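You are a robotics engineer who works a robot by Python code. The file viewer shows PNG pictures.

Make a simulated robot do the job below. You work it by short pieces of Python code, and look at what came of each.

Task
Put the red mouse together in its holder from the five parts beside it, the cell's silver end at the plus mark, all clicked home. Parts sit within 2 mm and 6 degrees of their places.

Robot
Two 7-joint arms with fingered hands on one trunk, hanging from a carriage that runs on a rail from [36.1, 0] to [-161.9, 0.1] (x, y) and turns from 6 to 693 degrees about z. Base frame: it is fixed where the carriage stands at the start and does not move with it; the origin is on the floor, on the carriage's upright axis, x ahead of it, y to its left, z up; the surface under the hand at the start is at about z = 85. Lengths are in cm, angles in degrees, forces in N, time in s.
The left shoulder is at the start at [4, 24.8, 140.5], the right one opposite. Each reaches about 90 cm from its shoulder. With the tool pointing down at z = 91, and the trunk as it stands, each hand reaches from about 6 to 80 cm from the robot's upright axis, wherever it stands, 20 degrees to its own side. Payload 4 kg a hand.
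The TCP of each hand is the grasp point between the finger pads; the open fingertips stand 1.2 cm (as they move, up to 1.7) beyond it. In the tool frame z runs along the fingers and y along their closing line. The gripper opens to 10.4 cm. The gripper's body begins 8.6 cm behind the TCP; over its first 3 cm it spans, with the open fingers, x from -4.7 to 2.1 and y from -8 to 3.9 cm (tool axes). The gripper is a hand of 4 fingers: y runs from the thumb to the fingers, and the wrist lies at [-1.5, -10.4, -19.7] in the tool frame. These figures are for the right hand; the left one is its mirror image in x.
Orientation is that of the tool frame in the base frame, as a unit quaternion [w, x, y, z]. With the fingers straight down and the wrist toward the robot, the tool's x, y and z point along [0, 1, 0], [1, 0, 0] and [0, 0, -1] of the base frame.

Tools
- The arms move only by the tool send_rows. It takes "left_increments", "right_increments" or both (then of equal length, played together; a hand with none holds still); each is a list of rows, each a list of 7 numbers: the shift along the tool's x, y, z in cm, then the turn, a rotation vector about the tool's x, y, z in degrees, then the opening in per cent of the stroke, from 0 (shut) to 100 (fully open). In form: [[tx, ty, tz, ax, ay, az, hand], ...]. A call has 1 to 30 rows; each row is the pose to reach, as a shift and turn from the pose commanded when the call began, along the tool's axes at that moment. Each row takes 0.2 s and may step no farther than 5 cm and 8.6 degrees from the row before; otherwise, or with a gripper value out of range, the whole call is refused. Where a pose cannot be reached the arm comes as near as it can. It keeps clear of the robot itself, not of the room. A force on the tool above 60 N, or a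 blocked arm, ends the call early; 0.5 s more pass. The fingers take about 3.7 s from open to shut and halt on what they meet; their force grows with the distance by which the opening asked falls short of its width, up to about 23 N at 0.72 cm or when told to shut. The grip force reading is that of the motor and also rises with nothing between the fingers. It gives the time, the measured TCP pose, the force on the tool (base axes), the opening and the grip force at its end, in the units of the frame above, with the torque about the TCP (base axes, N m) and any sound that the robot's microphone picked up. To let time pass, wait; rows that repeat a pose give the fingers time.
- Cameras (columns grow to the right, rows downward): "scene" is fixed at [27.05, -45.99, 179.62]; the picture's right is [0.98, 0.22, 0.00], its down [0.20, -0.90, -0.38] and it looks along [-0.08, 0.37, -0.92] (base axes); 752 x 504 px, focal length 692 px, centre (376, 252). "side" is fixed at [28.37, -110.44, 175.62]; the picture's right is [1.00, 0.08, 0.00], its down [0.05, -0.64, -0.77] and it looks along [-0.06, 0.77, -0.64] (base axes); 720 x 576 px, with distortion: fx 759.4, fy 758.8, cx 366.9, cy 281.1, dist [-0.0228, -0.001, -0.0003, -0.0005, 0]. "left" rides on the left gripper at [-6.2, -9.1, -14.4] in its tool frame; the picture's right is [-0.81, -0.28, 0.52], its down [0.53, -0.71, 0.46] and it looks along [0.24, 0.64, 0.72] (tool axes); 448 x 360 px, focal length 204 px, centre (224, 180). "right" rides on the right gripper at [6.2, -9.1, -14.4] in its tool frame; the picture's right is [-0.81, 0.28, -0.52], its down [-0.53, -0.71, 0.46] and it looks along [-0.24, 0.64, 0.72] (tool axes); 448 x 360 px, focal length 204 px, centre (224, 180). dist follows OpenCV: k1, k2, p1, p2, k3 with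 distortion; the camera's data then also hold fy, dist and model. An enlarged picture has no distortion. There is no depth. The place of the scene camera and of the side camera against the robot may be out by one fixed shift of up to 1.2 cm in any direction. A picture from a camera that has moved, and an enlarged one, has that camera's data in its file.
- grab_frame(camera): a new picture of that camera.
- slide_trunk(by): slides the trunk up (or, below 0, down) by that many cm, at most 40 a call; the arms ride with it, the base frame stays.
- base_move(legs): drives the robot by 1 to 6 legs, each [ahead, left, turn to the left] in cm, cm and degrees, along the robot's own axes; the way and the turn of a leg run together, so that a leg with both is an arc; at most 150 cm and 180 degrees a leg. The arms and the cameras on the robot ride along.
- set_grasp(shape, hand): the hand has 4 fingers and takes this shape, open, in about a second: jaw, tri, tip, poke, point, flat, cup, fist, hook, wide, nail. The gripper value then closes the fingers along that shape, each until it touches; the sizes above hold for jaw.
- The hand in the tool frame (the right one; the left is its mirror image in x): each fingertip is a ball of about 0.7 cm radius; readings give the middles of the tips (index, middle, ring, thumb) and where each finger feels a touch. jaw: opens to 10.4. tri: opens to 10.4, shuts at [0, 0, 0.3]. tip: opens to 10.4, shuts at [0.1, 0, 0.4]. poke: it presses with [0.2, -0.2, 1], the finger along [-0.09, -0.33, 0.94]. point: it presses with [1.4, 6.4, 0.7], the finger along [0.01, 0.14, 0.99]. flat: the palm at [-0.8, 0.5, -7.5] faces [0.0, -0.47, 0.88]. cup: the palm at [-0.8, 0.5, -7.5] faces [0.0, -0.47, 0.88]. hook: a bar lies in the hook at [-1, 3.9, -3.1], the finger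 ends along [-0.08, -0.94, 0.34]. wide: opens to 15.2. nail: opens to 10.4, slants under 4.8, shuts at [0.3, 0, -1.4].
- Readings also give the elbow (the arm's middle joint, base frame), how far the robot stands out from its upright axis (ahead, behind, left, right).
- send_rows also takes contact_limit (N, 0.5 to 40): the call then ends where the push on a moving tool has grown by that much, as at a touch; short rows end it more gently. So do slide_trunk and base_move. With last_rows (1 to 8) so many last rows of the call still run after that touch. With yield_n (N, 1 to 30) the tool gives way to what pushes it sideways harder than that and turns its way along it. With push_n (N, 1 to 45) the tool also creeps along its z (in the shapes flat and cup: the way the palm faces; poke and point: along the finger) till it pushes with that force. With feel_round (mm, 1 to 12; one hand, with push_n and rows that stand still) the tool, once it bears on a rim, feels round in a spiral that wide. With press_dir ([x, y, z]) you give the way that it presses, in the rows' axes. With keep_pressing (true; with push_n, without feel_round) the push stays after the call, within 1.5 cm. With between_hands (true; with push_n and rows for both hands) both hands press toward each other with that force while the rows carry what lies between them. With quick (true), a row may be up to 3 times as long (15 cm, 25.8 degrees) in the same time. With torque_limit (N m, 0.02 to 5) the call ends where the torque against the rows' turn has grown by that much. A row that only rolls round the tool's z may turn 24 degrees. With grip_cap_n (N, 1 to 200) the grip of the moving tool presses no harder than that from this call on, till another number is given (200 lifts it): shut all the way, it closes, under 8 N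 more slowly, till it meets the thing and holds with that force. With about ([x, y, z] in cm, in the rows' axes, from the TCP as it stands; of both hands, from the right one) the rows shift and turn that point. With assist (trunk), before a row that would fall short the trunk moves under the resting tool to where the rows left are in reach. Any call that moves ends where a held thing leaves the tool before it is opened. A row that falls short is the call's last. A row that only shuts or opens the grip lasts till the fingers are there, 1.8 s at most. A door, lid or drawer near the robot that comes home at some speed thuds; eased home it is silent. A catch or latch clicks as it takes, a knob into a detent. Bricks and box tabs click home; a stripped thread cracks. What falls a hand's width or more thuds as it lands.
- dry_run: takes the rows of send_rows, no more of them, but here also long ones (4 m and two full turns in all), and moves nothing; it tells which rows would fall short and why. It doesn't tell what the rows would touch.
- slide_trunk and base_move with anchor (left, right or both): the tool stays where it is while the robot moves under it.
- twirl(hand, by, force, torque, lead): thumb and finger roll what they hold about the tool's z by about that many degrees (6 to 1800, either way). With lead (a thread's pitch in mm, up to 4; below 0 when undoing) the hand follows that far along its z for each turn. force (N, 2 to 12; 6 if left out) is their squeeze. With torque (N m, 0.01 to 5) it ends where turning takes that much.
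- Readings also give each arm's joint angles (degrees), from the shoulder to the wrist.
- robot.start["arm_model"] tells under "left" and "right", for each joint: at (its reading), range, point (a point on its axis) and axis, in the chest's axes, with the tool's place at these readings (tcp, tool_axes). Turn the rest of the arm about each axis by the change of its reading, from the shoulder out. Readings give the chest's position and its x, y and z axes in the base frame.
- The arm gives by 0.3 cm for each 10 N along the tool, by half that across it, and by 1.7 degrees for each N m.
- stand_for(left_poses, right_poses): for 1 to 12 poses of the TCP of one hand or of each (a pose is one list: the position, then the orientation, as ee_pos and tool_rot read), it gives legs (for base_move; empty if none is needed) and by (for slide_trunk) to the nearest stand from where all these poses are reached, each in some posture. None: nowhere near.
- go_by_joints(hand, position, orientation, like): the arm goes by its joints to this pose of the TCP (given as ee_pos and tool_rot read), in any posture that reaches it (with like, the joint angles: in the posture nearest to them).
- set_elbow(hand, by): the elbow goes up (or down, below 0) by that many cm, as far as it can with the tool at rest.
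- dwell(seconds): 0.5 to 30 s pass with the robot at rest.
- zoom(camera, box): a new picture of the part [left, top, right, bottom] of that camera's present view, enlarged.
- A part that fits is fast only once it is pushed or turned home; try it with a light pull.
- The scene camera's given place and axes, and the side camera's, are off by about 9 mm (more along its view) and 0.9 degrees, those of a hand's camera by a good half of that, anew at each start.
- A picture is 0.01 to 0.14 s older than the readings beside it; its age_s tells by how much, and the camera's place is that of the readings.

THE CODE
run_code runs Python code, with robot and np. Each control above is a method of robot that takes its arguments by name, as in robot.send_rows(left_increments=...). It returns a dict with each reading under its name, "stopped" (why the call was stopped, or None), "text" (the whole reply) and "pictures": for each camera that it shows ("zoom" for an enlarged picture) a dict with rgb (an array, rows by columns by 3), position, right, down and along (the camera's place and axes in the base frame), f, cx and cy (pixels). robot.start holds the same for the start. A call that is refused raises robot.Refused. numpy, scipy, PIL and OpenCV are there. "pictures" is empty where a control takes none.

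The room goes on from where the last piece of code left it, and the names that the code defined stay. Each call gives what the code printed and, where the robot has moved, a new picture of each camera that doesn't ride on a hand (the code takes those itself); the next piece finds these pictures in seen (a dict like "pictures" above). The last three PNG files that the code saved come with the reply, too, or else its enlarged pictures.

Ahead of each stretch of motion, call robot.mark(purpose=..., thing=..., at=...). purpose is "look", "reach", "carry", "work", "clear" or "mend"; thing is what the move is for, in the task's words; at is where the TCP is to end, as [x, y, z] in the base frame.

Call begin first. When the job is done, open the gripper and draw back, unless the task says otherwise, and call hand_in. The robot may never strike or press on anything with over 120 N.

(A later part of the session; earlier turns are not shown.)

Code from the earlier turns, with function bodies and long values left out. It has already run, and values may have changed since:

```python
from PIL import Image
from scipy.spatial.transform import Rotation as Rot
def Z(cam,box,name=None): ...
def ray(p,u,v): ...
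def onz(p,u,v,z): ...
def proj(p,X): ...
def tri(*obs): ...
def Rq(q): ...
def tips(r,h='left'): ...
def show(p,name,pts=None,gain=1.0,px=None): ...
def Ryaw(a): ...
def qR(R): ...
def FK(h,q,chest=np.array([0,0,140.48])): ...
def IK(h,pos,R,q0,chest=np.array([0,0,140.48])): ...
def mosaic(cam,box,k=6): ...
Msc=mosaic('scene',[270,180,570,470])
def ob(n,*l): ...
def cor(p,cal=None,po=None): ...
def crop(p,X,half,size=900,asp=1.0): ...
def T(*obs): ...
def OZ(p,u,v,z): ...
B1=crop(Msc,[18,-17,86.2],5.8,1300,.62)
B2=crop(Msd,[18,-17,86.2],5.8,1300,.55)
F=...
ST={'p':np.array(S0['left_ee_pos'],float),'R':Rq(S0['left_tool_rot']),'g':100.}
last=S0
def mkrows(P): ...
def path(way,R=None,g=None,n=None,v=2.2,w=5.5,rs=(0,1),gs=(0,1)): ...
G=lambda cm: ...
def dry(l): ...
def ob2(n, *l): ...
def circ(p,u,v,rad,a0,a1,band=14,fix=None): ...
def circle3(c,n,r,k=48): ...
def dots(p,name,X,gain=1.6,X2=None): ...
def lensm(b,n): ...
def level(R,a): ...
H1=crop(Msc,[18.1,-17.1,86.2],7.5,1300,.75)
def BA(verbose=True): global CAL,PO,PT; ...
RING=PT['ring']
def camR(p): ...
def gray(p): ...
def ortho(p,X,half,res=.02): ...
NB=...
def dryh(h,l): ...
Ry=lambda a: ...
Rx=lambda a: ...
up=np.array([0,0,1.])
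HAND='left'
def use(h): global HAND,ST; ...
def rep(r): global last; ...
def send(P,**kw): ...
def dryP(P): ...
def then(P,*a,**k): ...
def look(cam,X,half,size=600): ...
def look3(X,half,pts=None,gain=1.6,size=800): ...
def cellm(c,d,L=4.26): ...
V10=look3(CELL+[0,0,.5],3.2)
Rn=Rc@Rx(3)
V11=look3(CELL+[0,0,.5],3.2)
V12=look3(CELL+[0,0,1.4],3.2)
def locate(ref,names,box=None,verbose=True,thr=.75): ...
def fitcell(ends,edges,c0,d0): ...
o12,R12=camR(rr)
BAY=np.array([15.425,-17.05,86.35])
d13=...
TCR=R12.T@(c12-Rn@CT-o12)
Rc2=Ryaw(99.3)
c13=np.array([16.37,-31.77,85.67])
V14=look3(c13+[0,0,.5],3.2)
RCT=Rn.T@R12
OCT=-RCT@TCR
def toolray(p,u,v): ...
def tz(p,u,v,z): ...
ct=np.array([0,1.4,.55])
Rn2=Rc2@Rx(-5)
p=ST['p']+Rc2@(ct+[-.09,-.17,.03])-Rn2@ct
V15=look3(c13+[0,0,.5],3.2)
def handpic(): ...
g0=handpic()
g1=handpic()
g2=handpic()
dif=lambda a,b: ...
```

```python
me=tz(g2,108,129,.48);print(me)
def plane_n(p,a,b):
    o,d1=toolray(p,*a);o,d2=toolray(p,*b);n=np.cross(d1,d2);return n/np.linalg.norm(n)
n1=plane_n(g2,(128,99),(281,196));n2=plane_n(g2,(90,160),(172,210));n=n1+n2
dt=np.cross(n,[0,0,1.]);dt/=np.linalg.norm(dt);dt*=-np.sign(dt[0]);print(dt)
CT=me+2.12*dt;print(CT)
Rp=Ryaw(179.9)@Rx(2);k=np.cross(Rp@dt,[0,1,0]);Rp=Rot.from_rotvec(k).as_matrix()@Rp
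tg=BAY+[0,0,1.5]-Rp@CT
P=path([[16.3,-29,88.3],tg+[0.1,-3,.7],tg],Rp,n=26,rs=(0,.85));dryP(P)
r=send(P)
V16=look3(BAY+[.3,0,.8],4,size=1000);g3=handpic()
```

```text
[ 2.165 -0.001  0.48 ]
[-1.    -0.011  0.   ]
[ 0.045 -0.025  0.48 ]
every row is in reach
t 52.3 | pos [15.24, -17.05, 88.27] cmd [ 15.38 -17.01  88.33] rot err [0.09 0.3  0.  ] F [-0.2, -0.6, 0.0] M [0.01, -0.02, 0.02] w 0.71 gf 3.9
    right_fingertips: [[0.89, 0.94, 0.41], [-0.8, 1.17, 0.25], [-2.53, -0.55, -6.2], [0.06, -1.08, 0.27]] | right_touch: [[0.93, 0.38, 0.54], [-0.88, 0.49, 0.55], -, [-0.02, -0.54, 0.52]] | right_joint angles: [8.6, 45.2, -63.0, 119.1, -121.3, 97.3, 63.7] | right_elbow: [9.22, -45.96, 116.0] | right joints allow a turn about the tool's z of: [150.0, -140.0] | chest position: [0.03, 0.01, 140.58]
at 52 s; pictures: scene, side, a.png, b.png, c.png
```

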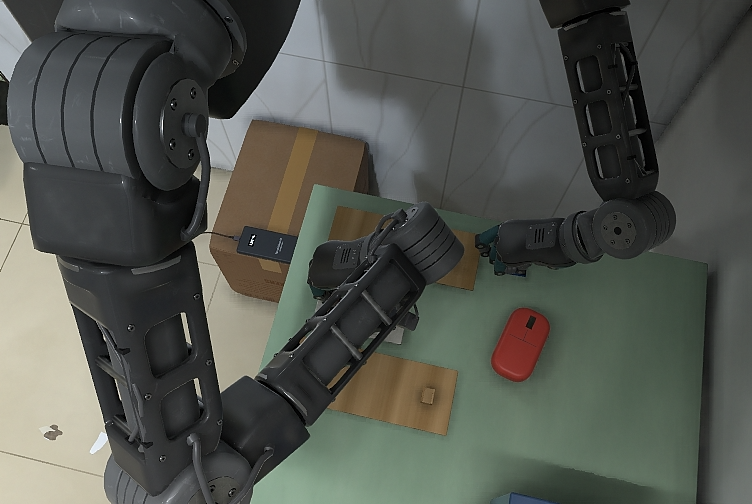

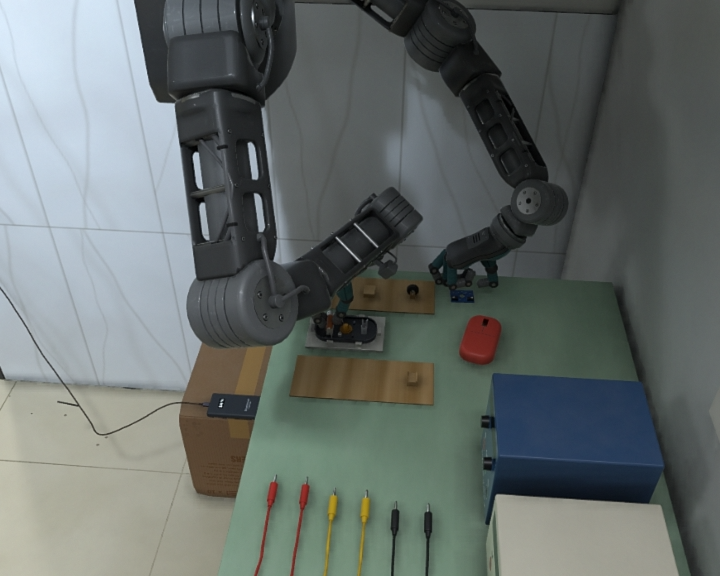

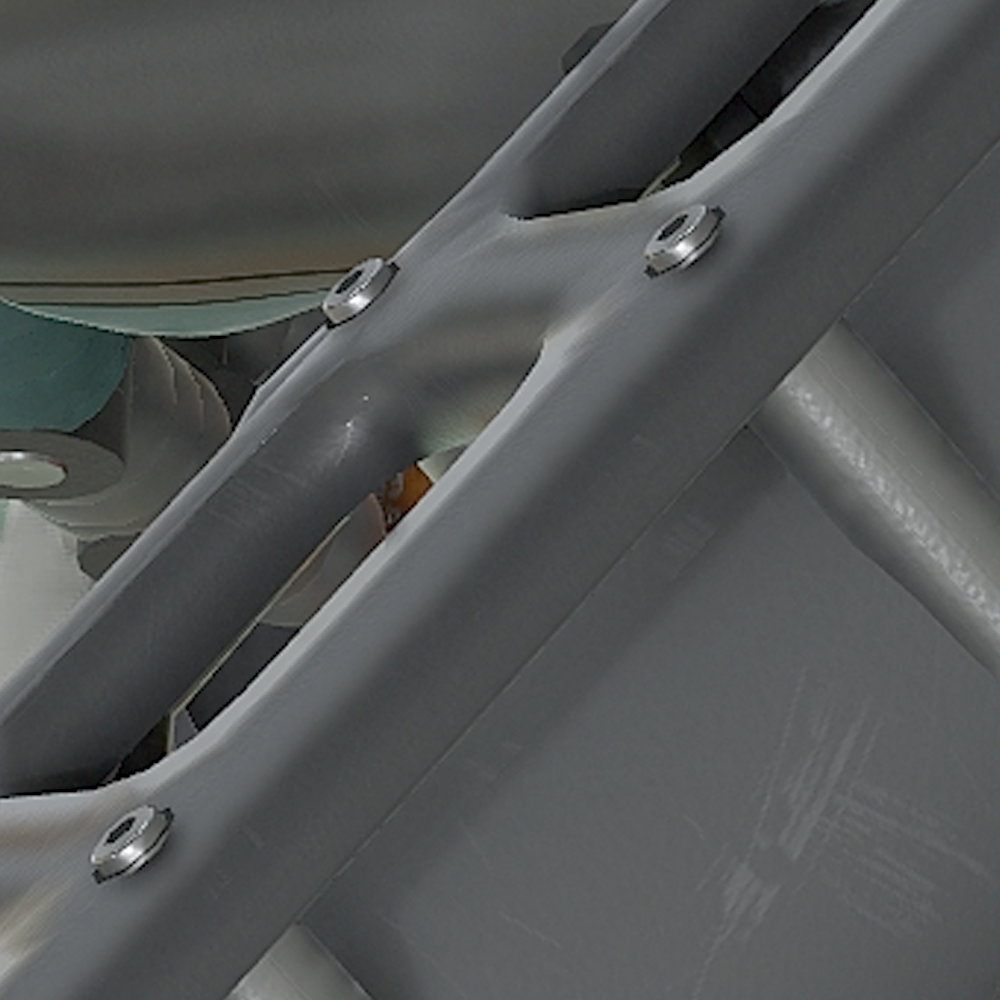

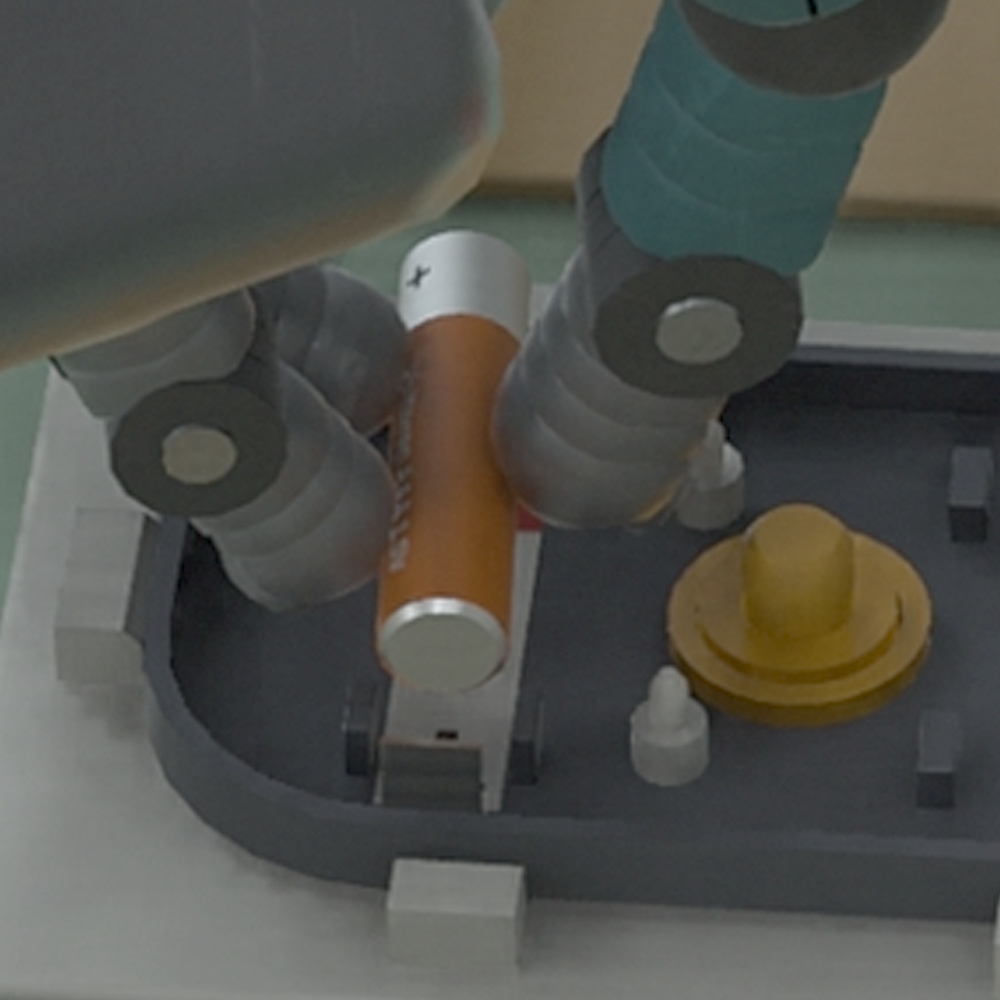

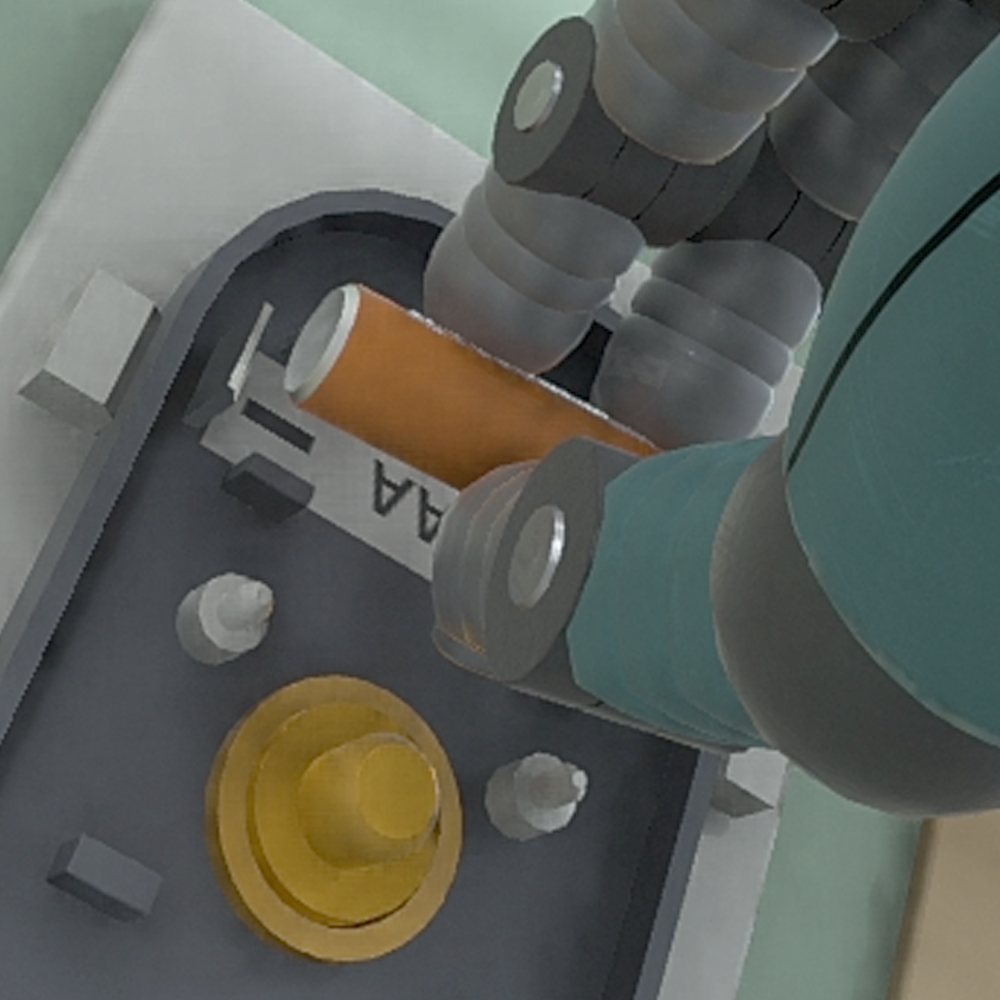

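```python
for k in ['conP_l','conP_r','conM_l','conM_r','restA','restB','forkA_floor','forkB_floor']: PT[k]=T((B1,*F[k][0]),(B2,*F[k][1]))[0]
PT['NL_or']=OZ(H1,416,756,86.1);PT['NR_ol']=OZ(H1,739,824,86.1);PT['NR_or']=OZ(H1,827,842,86.1)
NB2=NB+['NL_or','NR_ol','NR_or','R_of','R_on','w5','w6',(15.42,-17.5,85.83)]
M16=locate(Msc,NB2,thr=.7)
sd_,rr=V16[1],V16[2]
c16,d16=fitcell([(sd_,442,649,-2.14),(rr,319,342,-2.14)],[(rr,358,283),(rr,660,449),(rr,298,407),(rr,458,488),(sd_,378,630),(sd_,510,630),(sd_,400,280),(sd_,530,280)],BAY+[0,0,1.5],np.array([0,1.,0]))
print(c16,d16)
X2=np.array([PT[n] for n in ['conP_l','conP_r','conM_l','conM_r','minus','pinA_tip','pinB_tip','NL_ol','NL_or']])
dots(sd_,'a.png',cellm(c16,d16),X2=X2);dots(rr,'b.png',cellm(c16,d16),X2=X2)
show(cor(M16),'c.png',[PT[n] for n in NB2 if isinstance(n,str)],1.4)
```

```text
loc [-0.097 -0.086 -0.019  0.026  0.148  0.084] 10 [1.  0.5 0.8 0.5 2.2 0.6 0.2 0.6 0.5 1. ]
res [-0.   -0.01  0.    0.    0.01 -0.01 -0.01  0.01 -0.01 -0.   -0.01 -0.01  0.01  0.    0.  ]
[ 15.359 -17.025  87.517] [-0.07   0.998  0.009]
at 52 s; pictures: a.png, b.png, c.png
```

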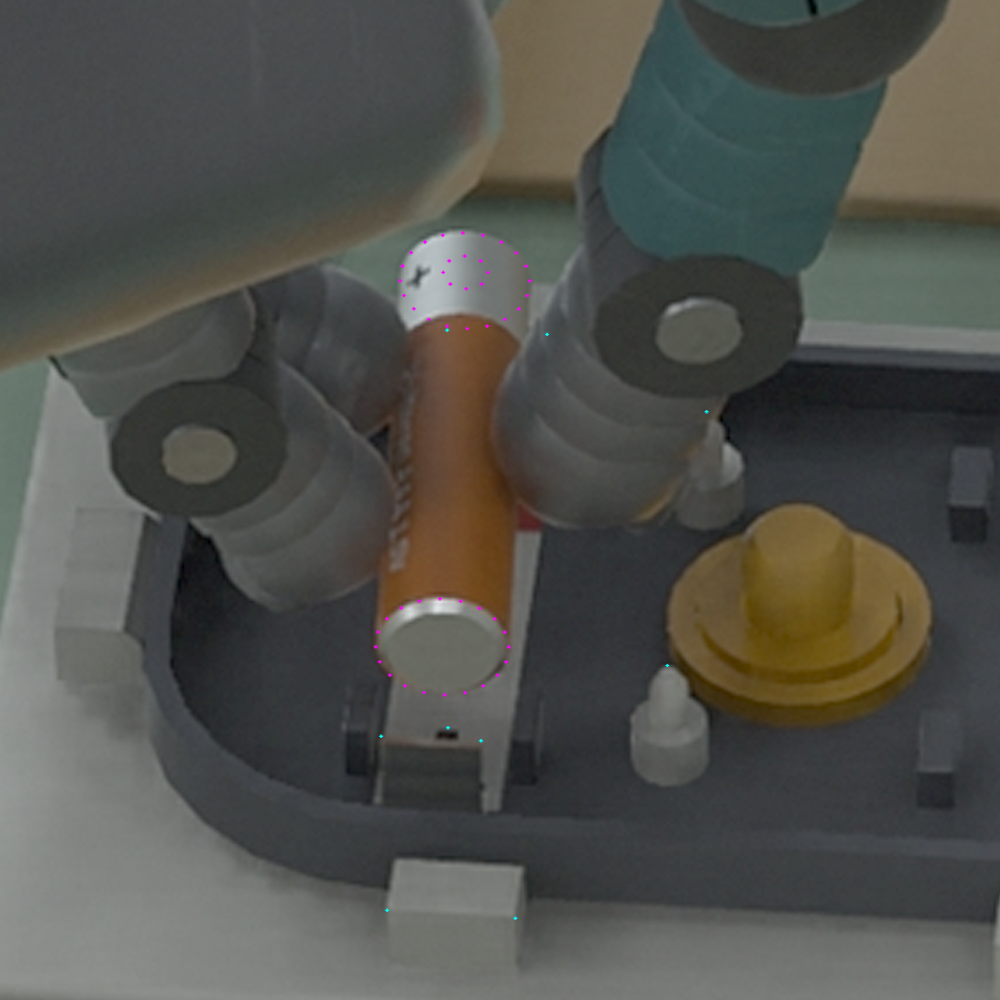

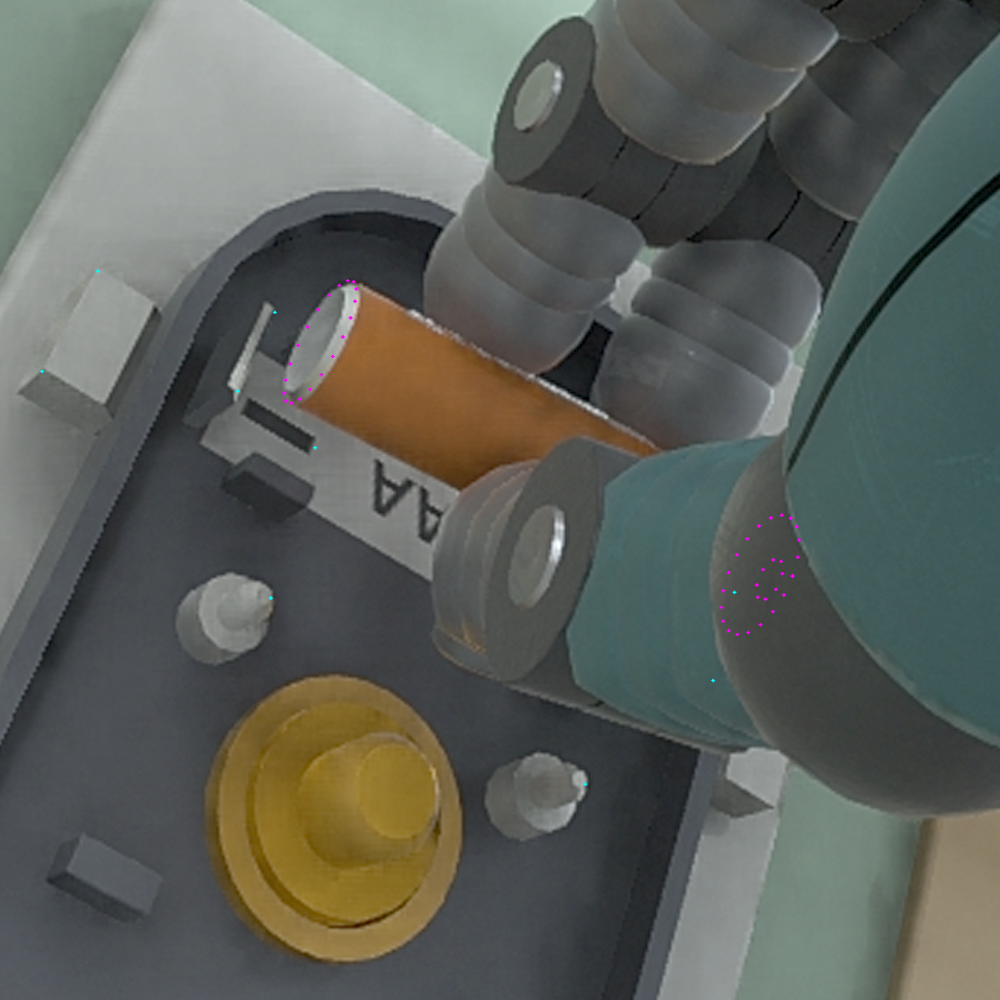

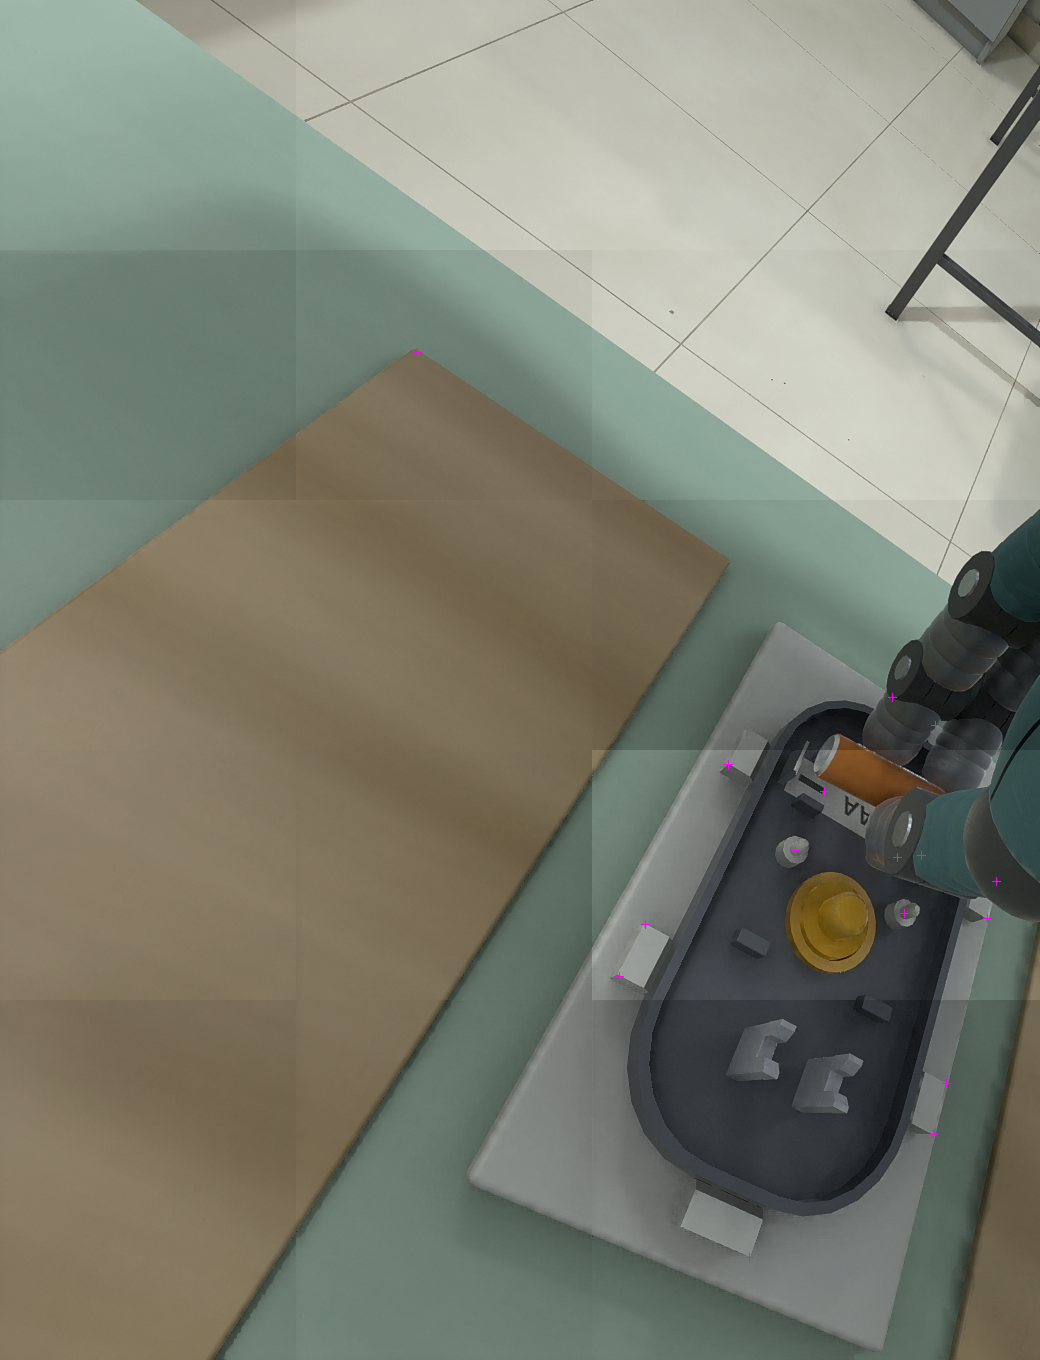

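```python
Rz=lambda a:Rot.from_euler('z',a,degrees=True).as_matrix()
R=Rz(-3.8)@ST['R'];p0=ST['p']+[.06,-.05,0]
r=send([(p0-[0,0,d],R,0) for d in(.1,.2,.4,.6,.8,1.0,1.15)],contact_limit=3)
M17=locate(M16,NB2,thr=.8)
V17=look3(BAY+[.3,0,.5],3.5,size=900)
```

```text
t 54.2 | pos [15.31, -16.99, 87.62] cmd [ 15.44 -17.06  87.62] rot err [ 0.17  0.29 -0.01] F [-0.3, -1.1, 1.0] M [0.0, 0.02, -0.03] w 0.53 gf 4.5
    right_fingertips: [[0.78, 0.94, 0.48], [-0.92, 0.87, 0.33], [-2.53, -0.55, -6.2], [0.08, -1.17, 0.34]] | right_touch: [[0.86, 0.38, 0.62], [-1.02, 0.46, 0.7], -, [0.02, -0.6, 0.58]] | right_joint angles: [7.6, 45.5, -61.9, 118.1, -120.8, 94.9, 65.2] | right_elbow: [8.73, -46.22, 116.28] | right joints allow a turn about the tool's z of: [150.0, -140.0] | chest position: [0.02, 0.0, 140.58] | stopped in row 7 (right hand): the force on the tool changed by as much as was asked; the commanded pose now lies on the row's line, as far along as the tool got
loc [-0.17  -0.177 -0.077 -0.024  0.06   0.012] 11 [3.3 2.6 1.7 1.5 0.2 0.2 0.3 0.1 0.2 0.4 0.3]
at 54 s; pictures: scene, side, a.png, b.png, c.png
```

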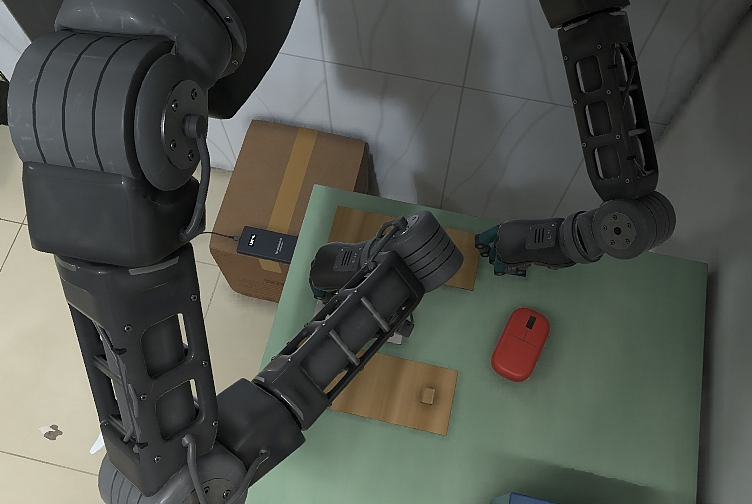

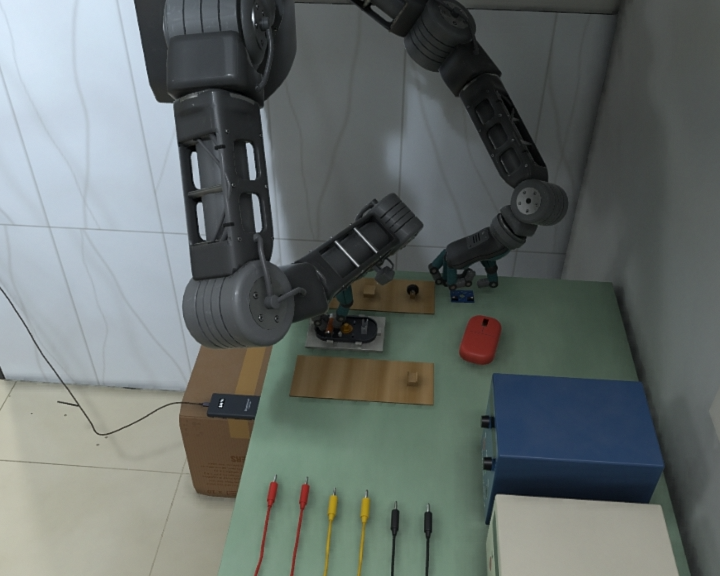

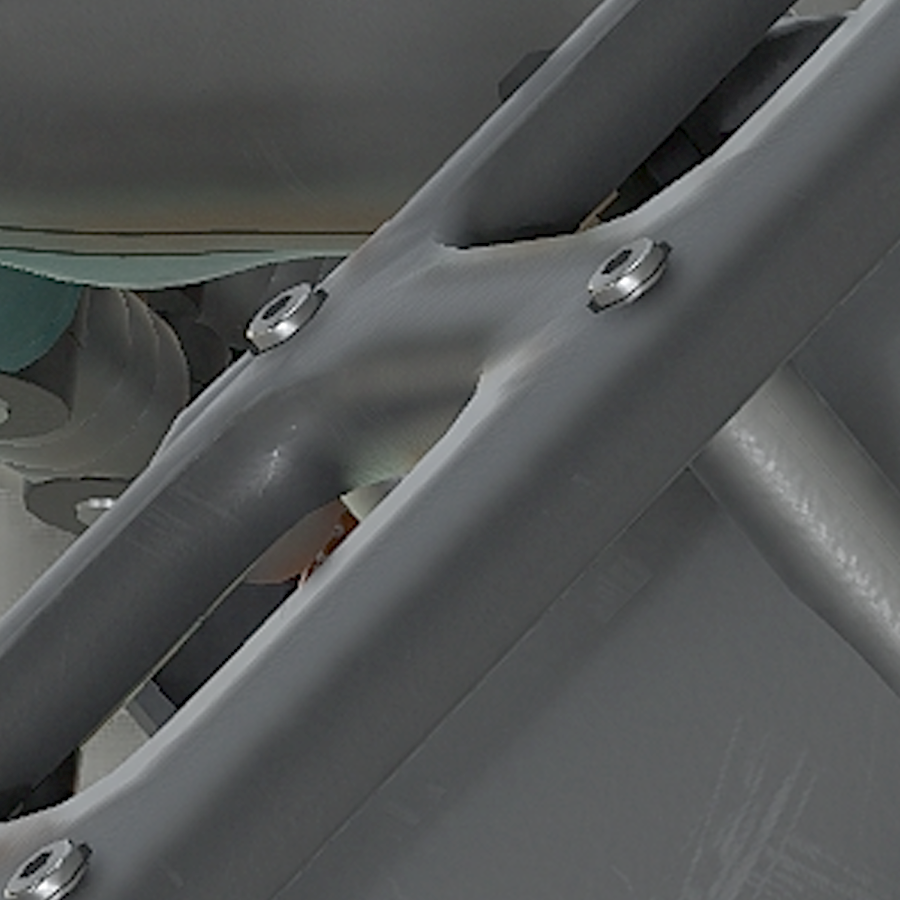

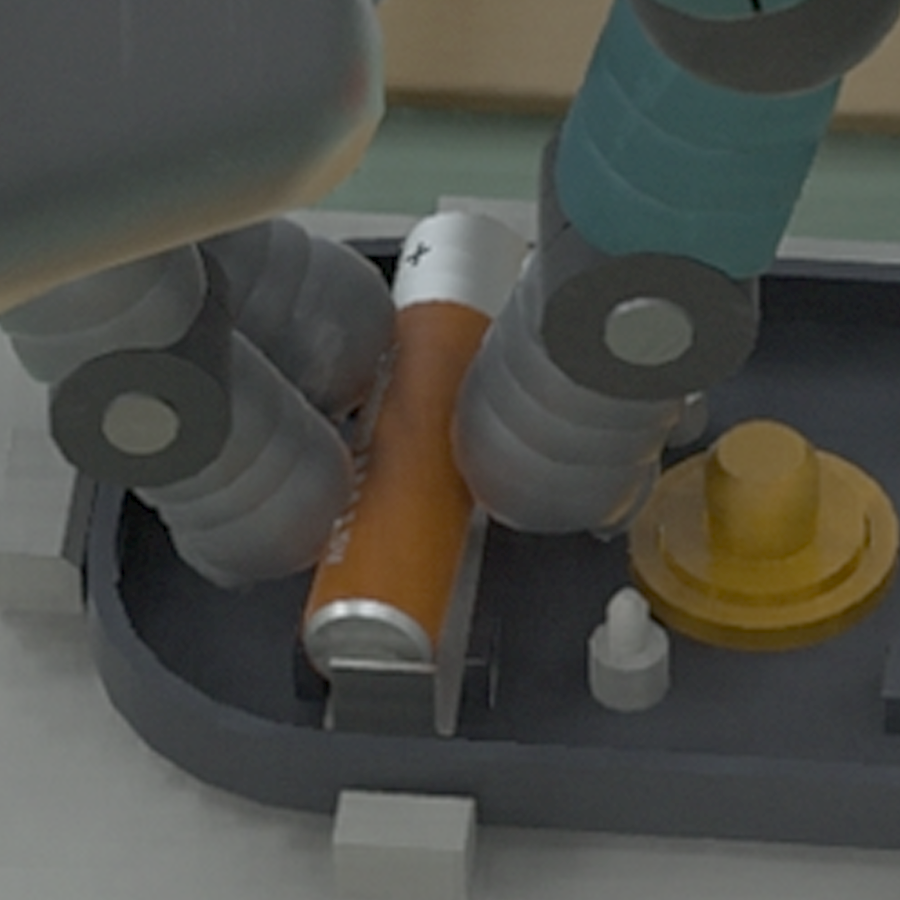

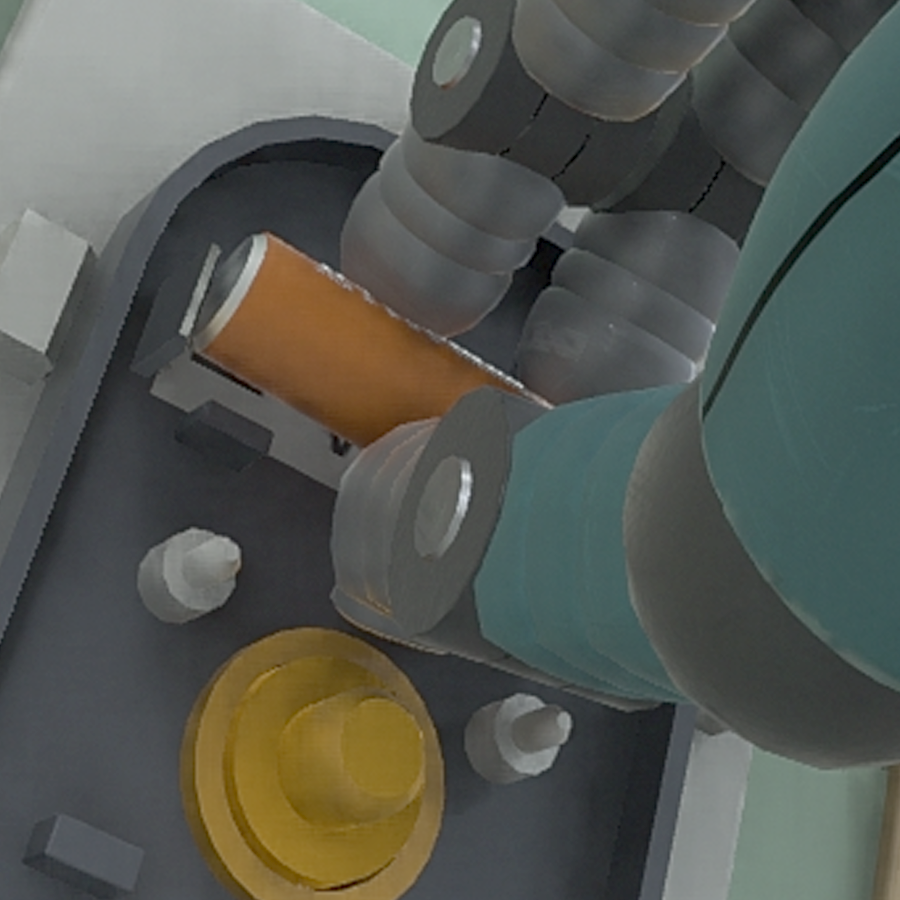

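```python
sd_,rr=V17[1],V17[2]
c17,d17=fitcell([(sd_,369,651,-2.14),(rr,227,292,-2.14)],[(rr,268,232),(rr,550,404),(rr,201,352),(rr,360,446),(sd_,305,625),(sd_,438,640),(sd_,394,290),(sd_,530,262)],BAY+[0,0,.5],np.array([0,1.,0]))
print(c17,d17)
dots(sd_,'a.png',cellm(c17,d17),X2=X2);dots(rr,'b.png',cellm(c17,d17),X2=X2)
```

```text
res [-0.   -0.01 -0.01 -0.01  0.   -0.02 -0.01  0.02 -0.   -0.01 -0.01 -0.01 -0.01 -0.03 -0.03]
[ 15.462 -17.019  86.77 ] [0.068 0.997 0.042]
at 54 s; pictures: a.png, b.png
```

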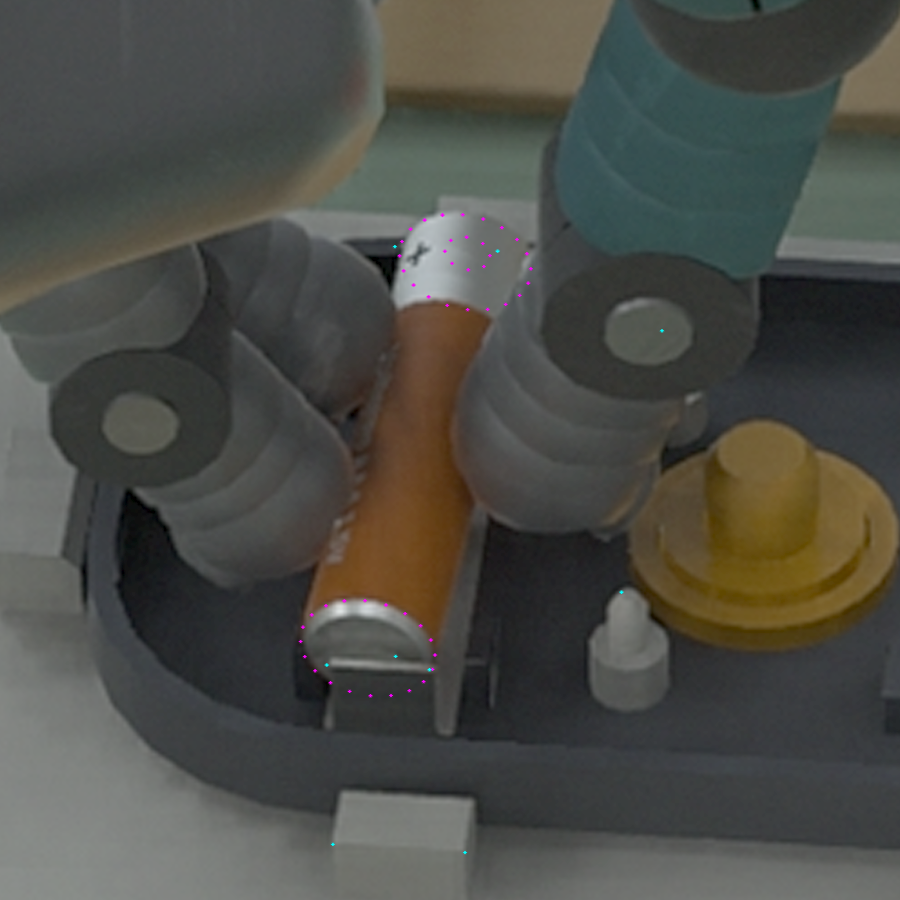

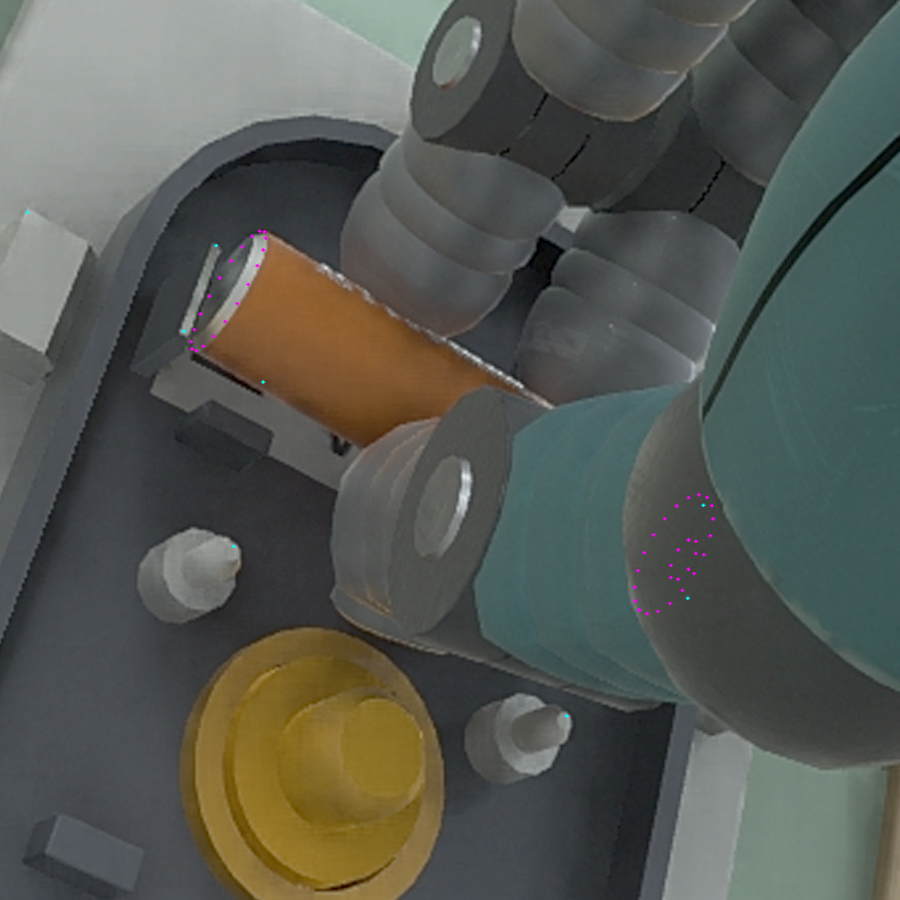

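```python
robot.mark(purpose='work',thing='cell',at=[15.44,-17.06,87.0])
R=Rz(3.5)@ST['R'];p0=ST['p'].copy()
r=send([(p0-[0,0,d],R,0) for d in(0,.1,.25,.4,.55,.7,.85)],contact_limit=9)
M18=locate(M16,NB2,thr=.8)
V18=look3(BAY+[.3,0,.5],3.5,size=900)
```

```text
t 56.3 | pos [15.37, -16.98, 87.21] cmd [ 15.44 -17.06  87.21] rot err [ 0.18  0.22 -0.02] F [0.1, 0.1, 1.3] M [-0.01, -0.02, 0.0] w 0.62 gf 3.8
    right_fingertips: [[0.78, 0.94, 0.48], [-0.96, 0.97, 0.24], [-2.53, -0.55, -6.2], [0.11, -1.11, 0.32]] | right_touch: [[0.9, 0.47, 0.61], [-1.03, 0.52, 0.47], -, [0.0, -0.48, 0.51]] | right_joint angles: [8.5, 44.7, -63.5, 117.2, -121.8, 96.1, 62.8] | right_elbow: [9.28, -45.56, 116.12] | right joints allow a turn about the tool's z of: [160.0, -140.0] | chest position: [0.03, -0.01, 140.57] | heard: snap | stopped in row 7 (right hand): the force on the tool changed by as much as was asked; the commanded pose now lies on the row's line, as far along as the tool got
loc [-0.118 -0.145  0.007 -0.132  0.112  0.01 ] 10 [0.8 1.3 1.  1.  0.1 0.2 0.  0.1 0.3 0.1]
at 56 s; pictures: scene, side, a.png, b.png, c.png
```

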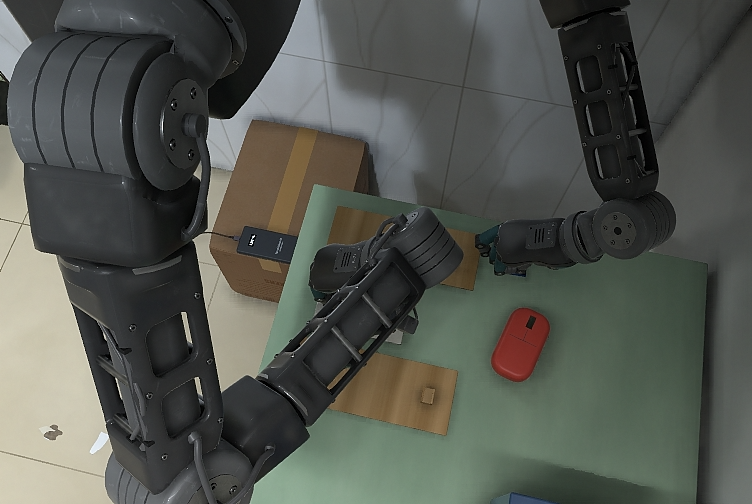

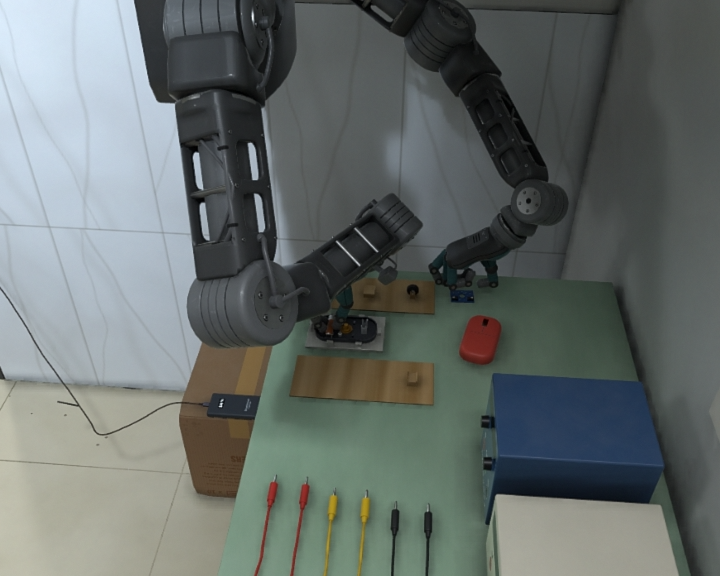

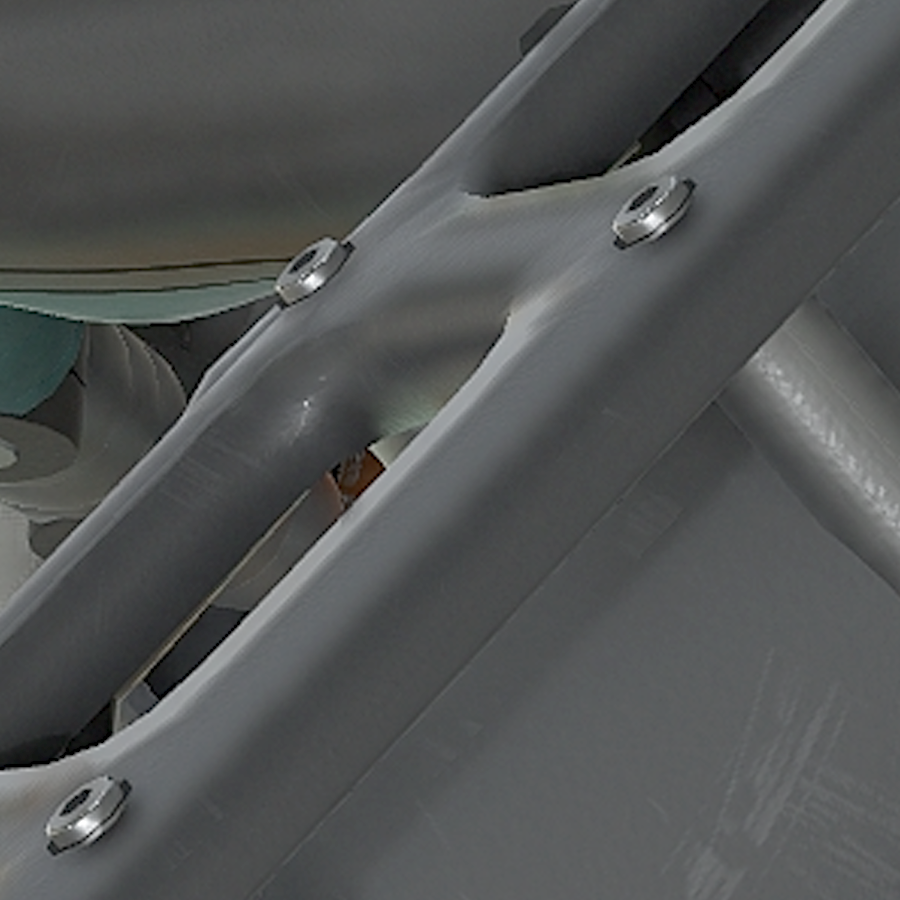

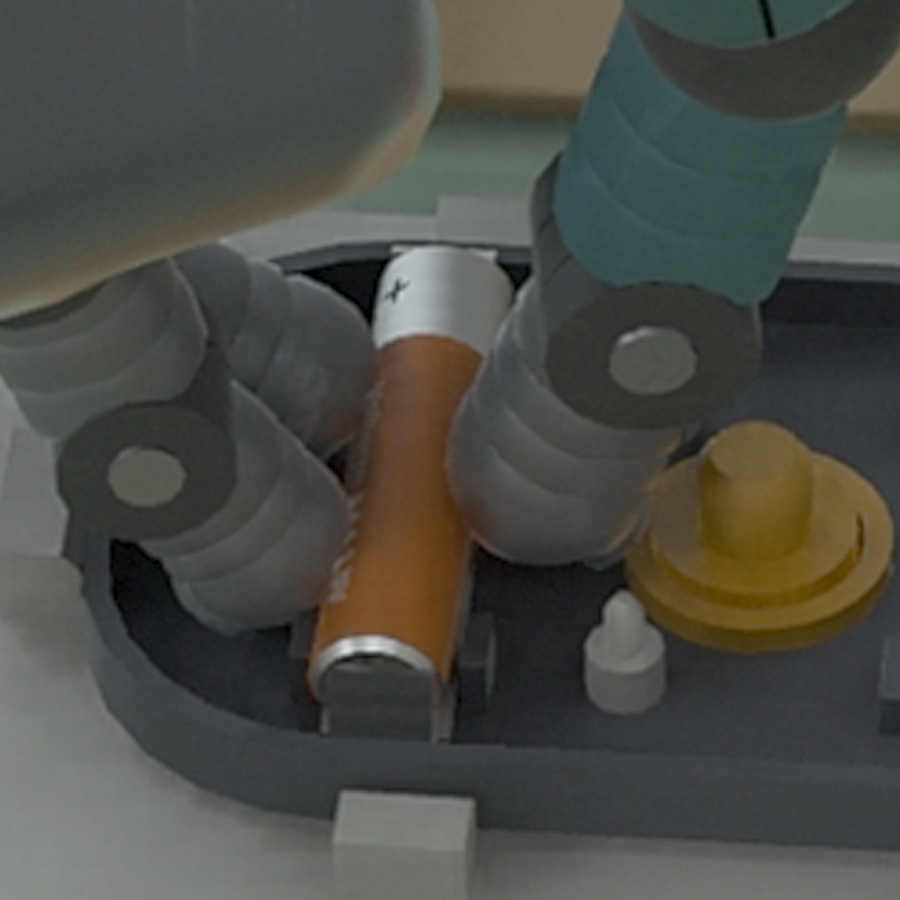

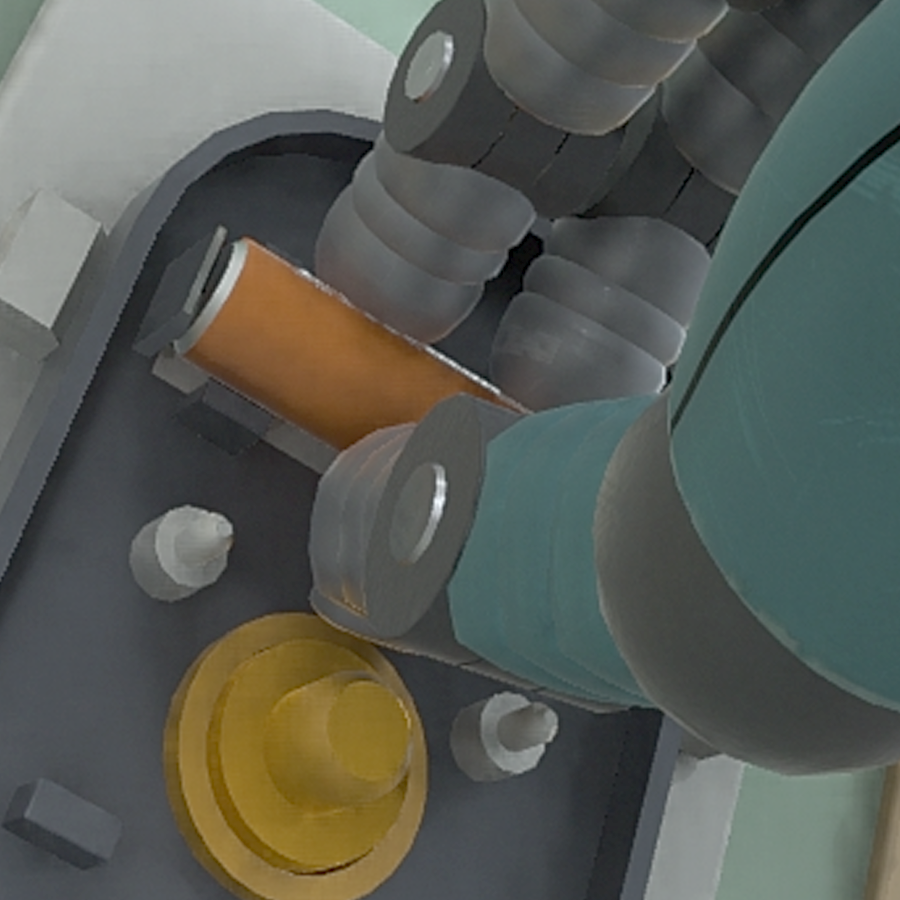

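```python
sd_,rr=V18[1],V18[2]
print(fitcell([(sd_,377,686,-2.14),(rr,207,295,-2.14)],[(rr,247,237),(rr,528,411),(rr,186,356),(rr,340,450),(sd_,310,670),(sd_,446,680),(sd_,376,310),(sd_,514,295)],BAY,np.array([0,1.,0])))
p0=ST['p'].copy();R=ST['R'];pk=[9,-35,97]
P=[(p0+[0,0,.03],R,G(1.3)),(p0+[0,0,.03],R,G(1.3)),(p0+[0,0,.2],R,G(1.3)),(p0+[0,0,.6],R,G(1.3)),(p0+[0,0,1.3],R,G(1.3))]
P=then(P,[p0+[-.3,-1,4.5],pk],Ryaw(100),G(3),n=17,rs=(.1,1),gs=(.1,.6));dryP(P)
robot.mark(purpose='clear',thing='cell',at=pk)
r=send(P)
A1=look('scene',RING,5.8,1100);A2=look('side',RING,5.8,1100)
mod=np.vstack([lensm(RING-[0,0,.25],up)[48:],circle3(PT['pinA_sh'],up,.3,12),circle3(PT['pinB_sh'],up,.3,12),cellm(BAY,np.array([0,1.,0]))])
Image.fromarray(dots(A1,None,mod)[200:900]).save('a.png');Image.fromarray(dots(A2,None,mod)[250:850]).save('b.png')
```

```text
res [ 0.   -0.01 -0.01 -0.    0.   -0.02 -0.01  0.01 -0.   -0.02 -0.01  0.    0.    0.    0.  ]
(array([ 15.422, -17.082,  86.471]), array([0.018, 0.999, 0.047]))
every row is in reach
t 61.7 | pos [8.95, -34.89, 96.85] cmd [  9. -35.  97.] rot err [ 0.02 -0.23 -0.36] F [0.4, -0.3, -0.1] M [-0.03, 0.0, 0.02] w 2.98 gf 0.1
    right_fingertips: [[0.96, 2.28, 0.41], [-0.95, 2.2, 0.44], [-2.51, -0.69, -5.62], [0.01, -2.3, 0.33]] | right_joint angles: [-0.5, 111.0, -74.3, 133.7, -40.8, 20.8, 44.2] | right_elbow: [5.19, -56.03, 149.26] | right joints allow a turn about the tool's z of: [70.0, -120.0] | chest position: [0.03, 0.0, 140.58]
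at 62 s; pictures: scene, side, a.png, b.png
```

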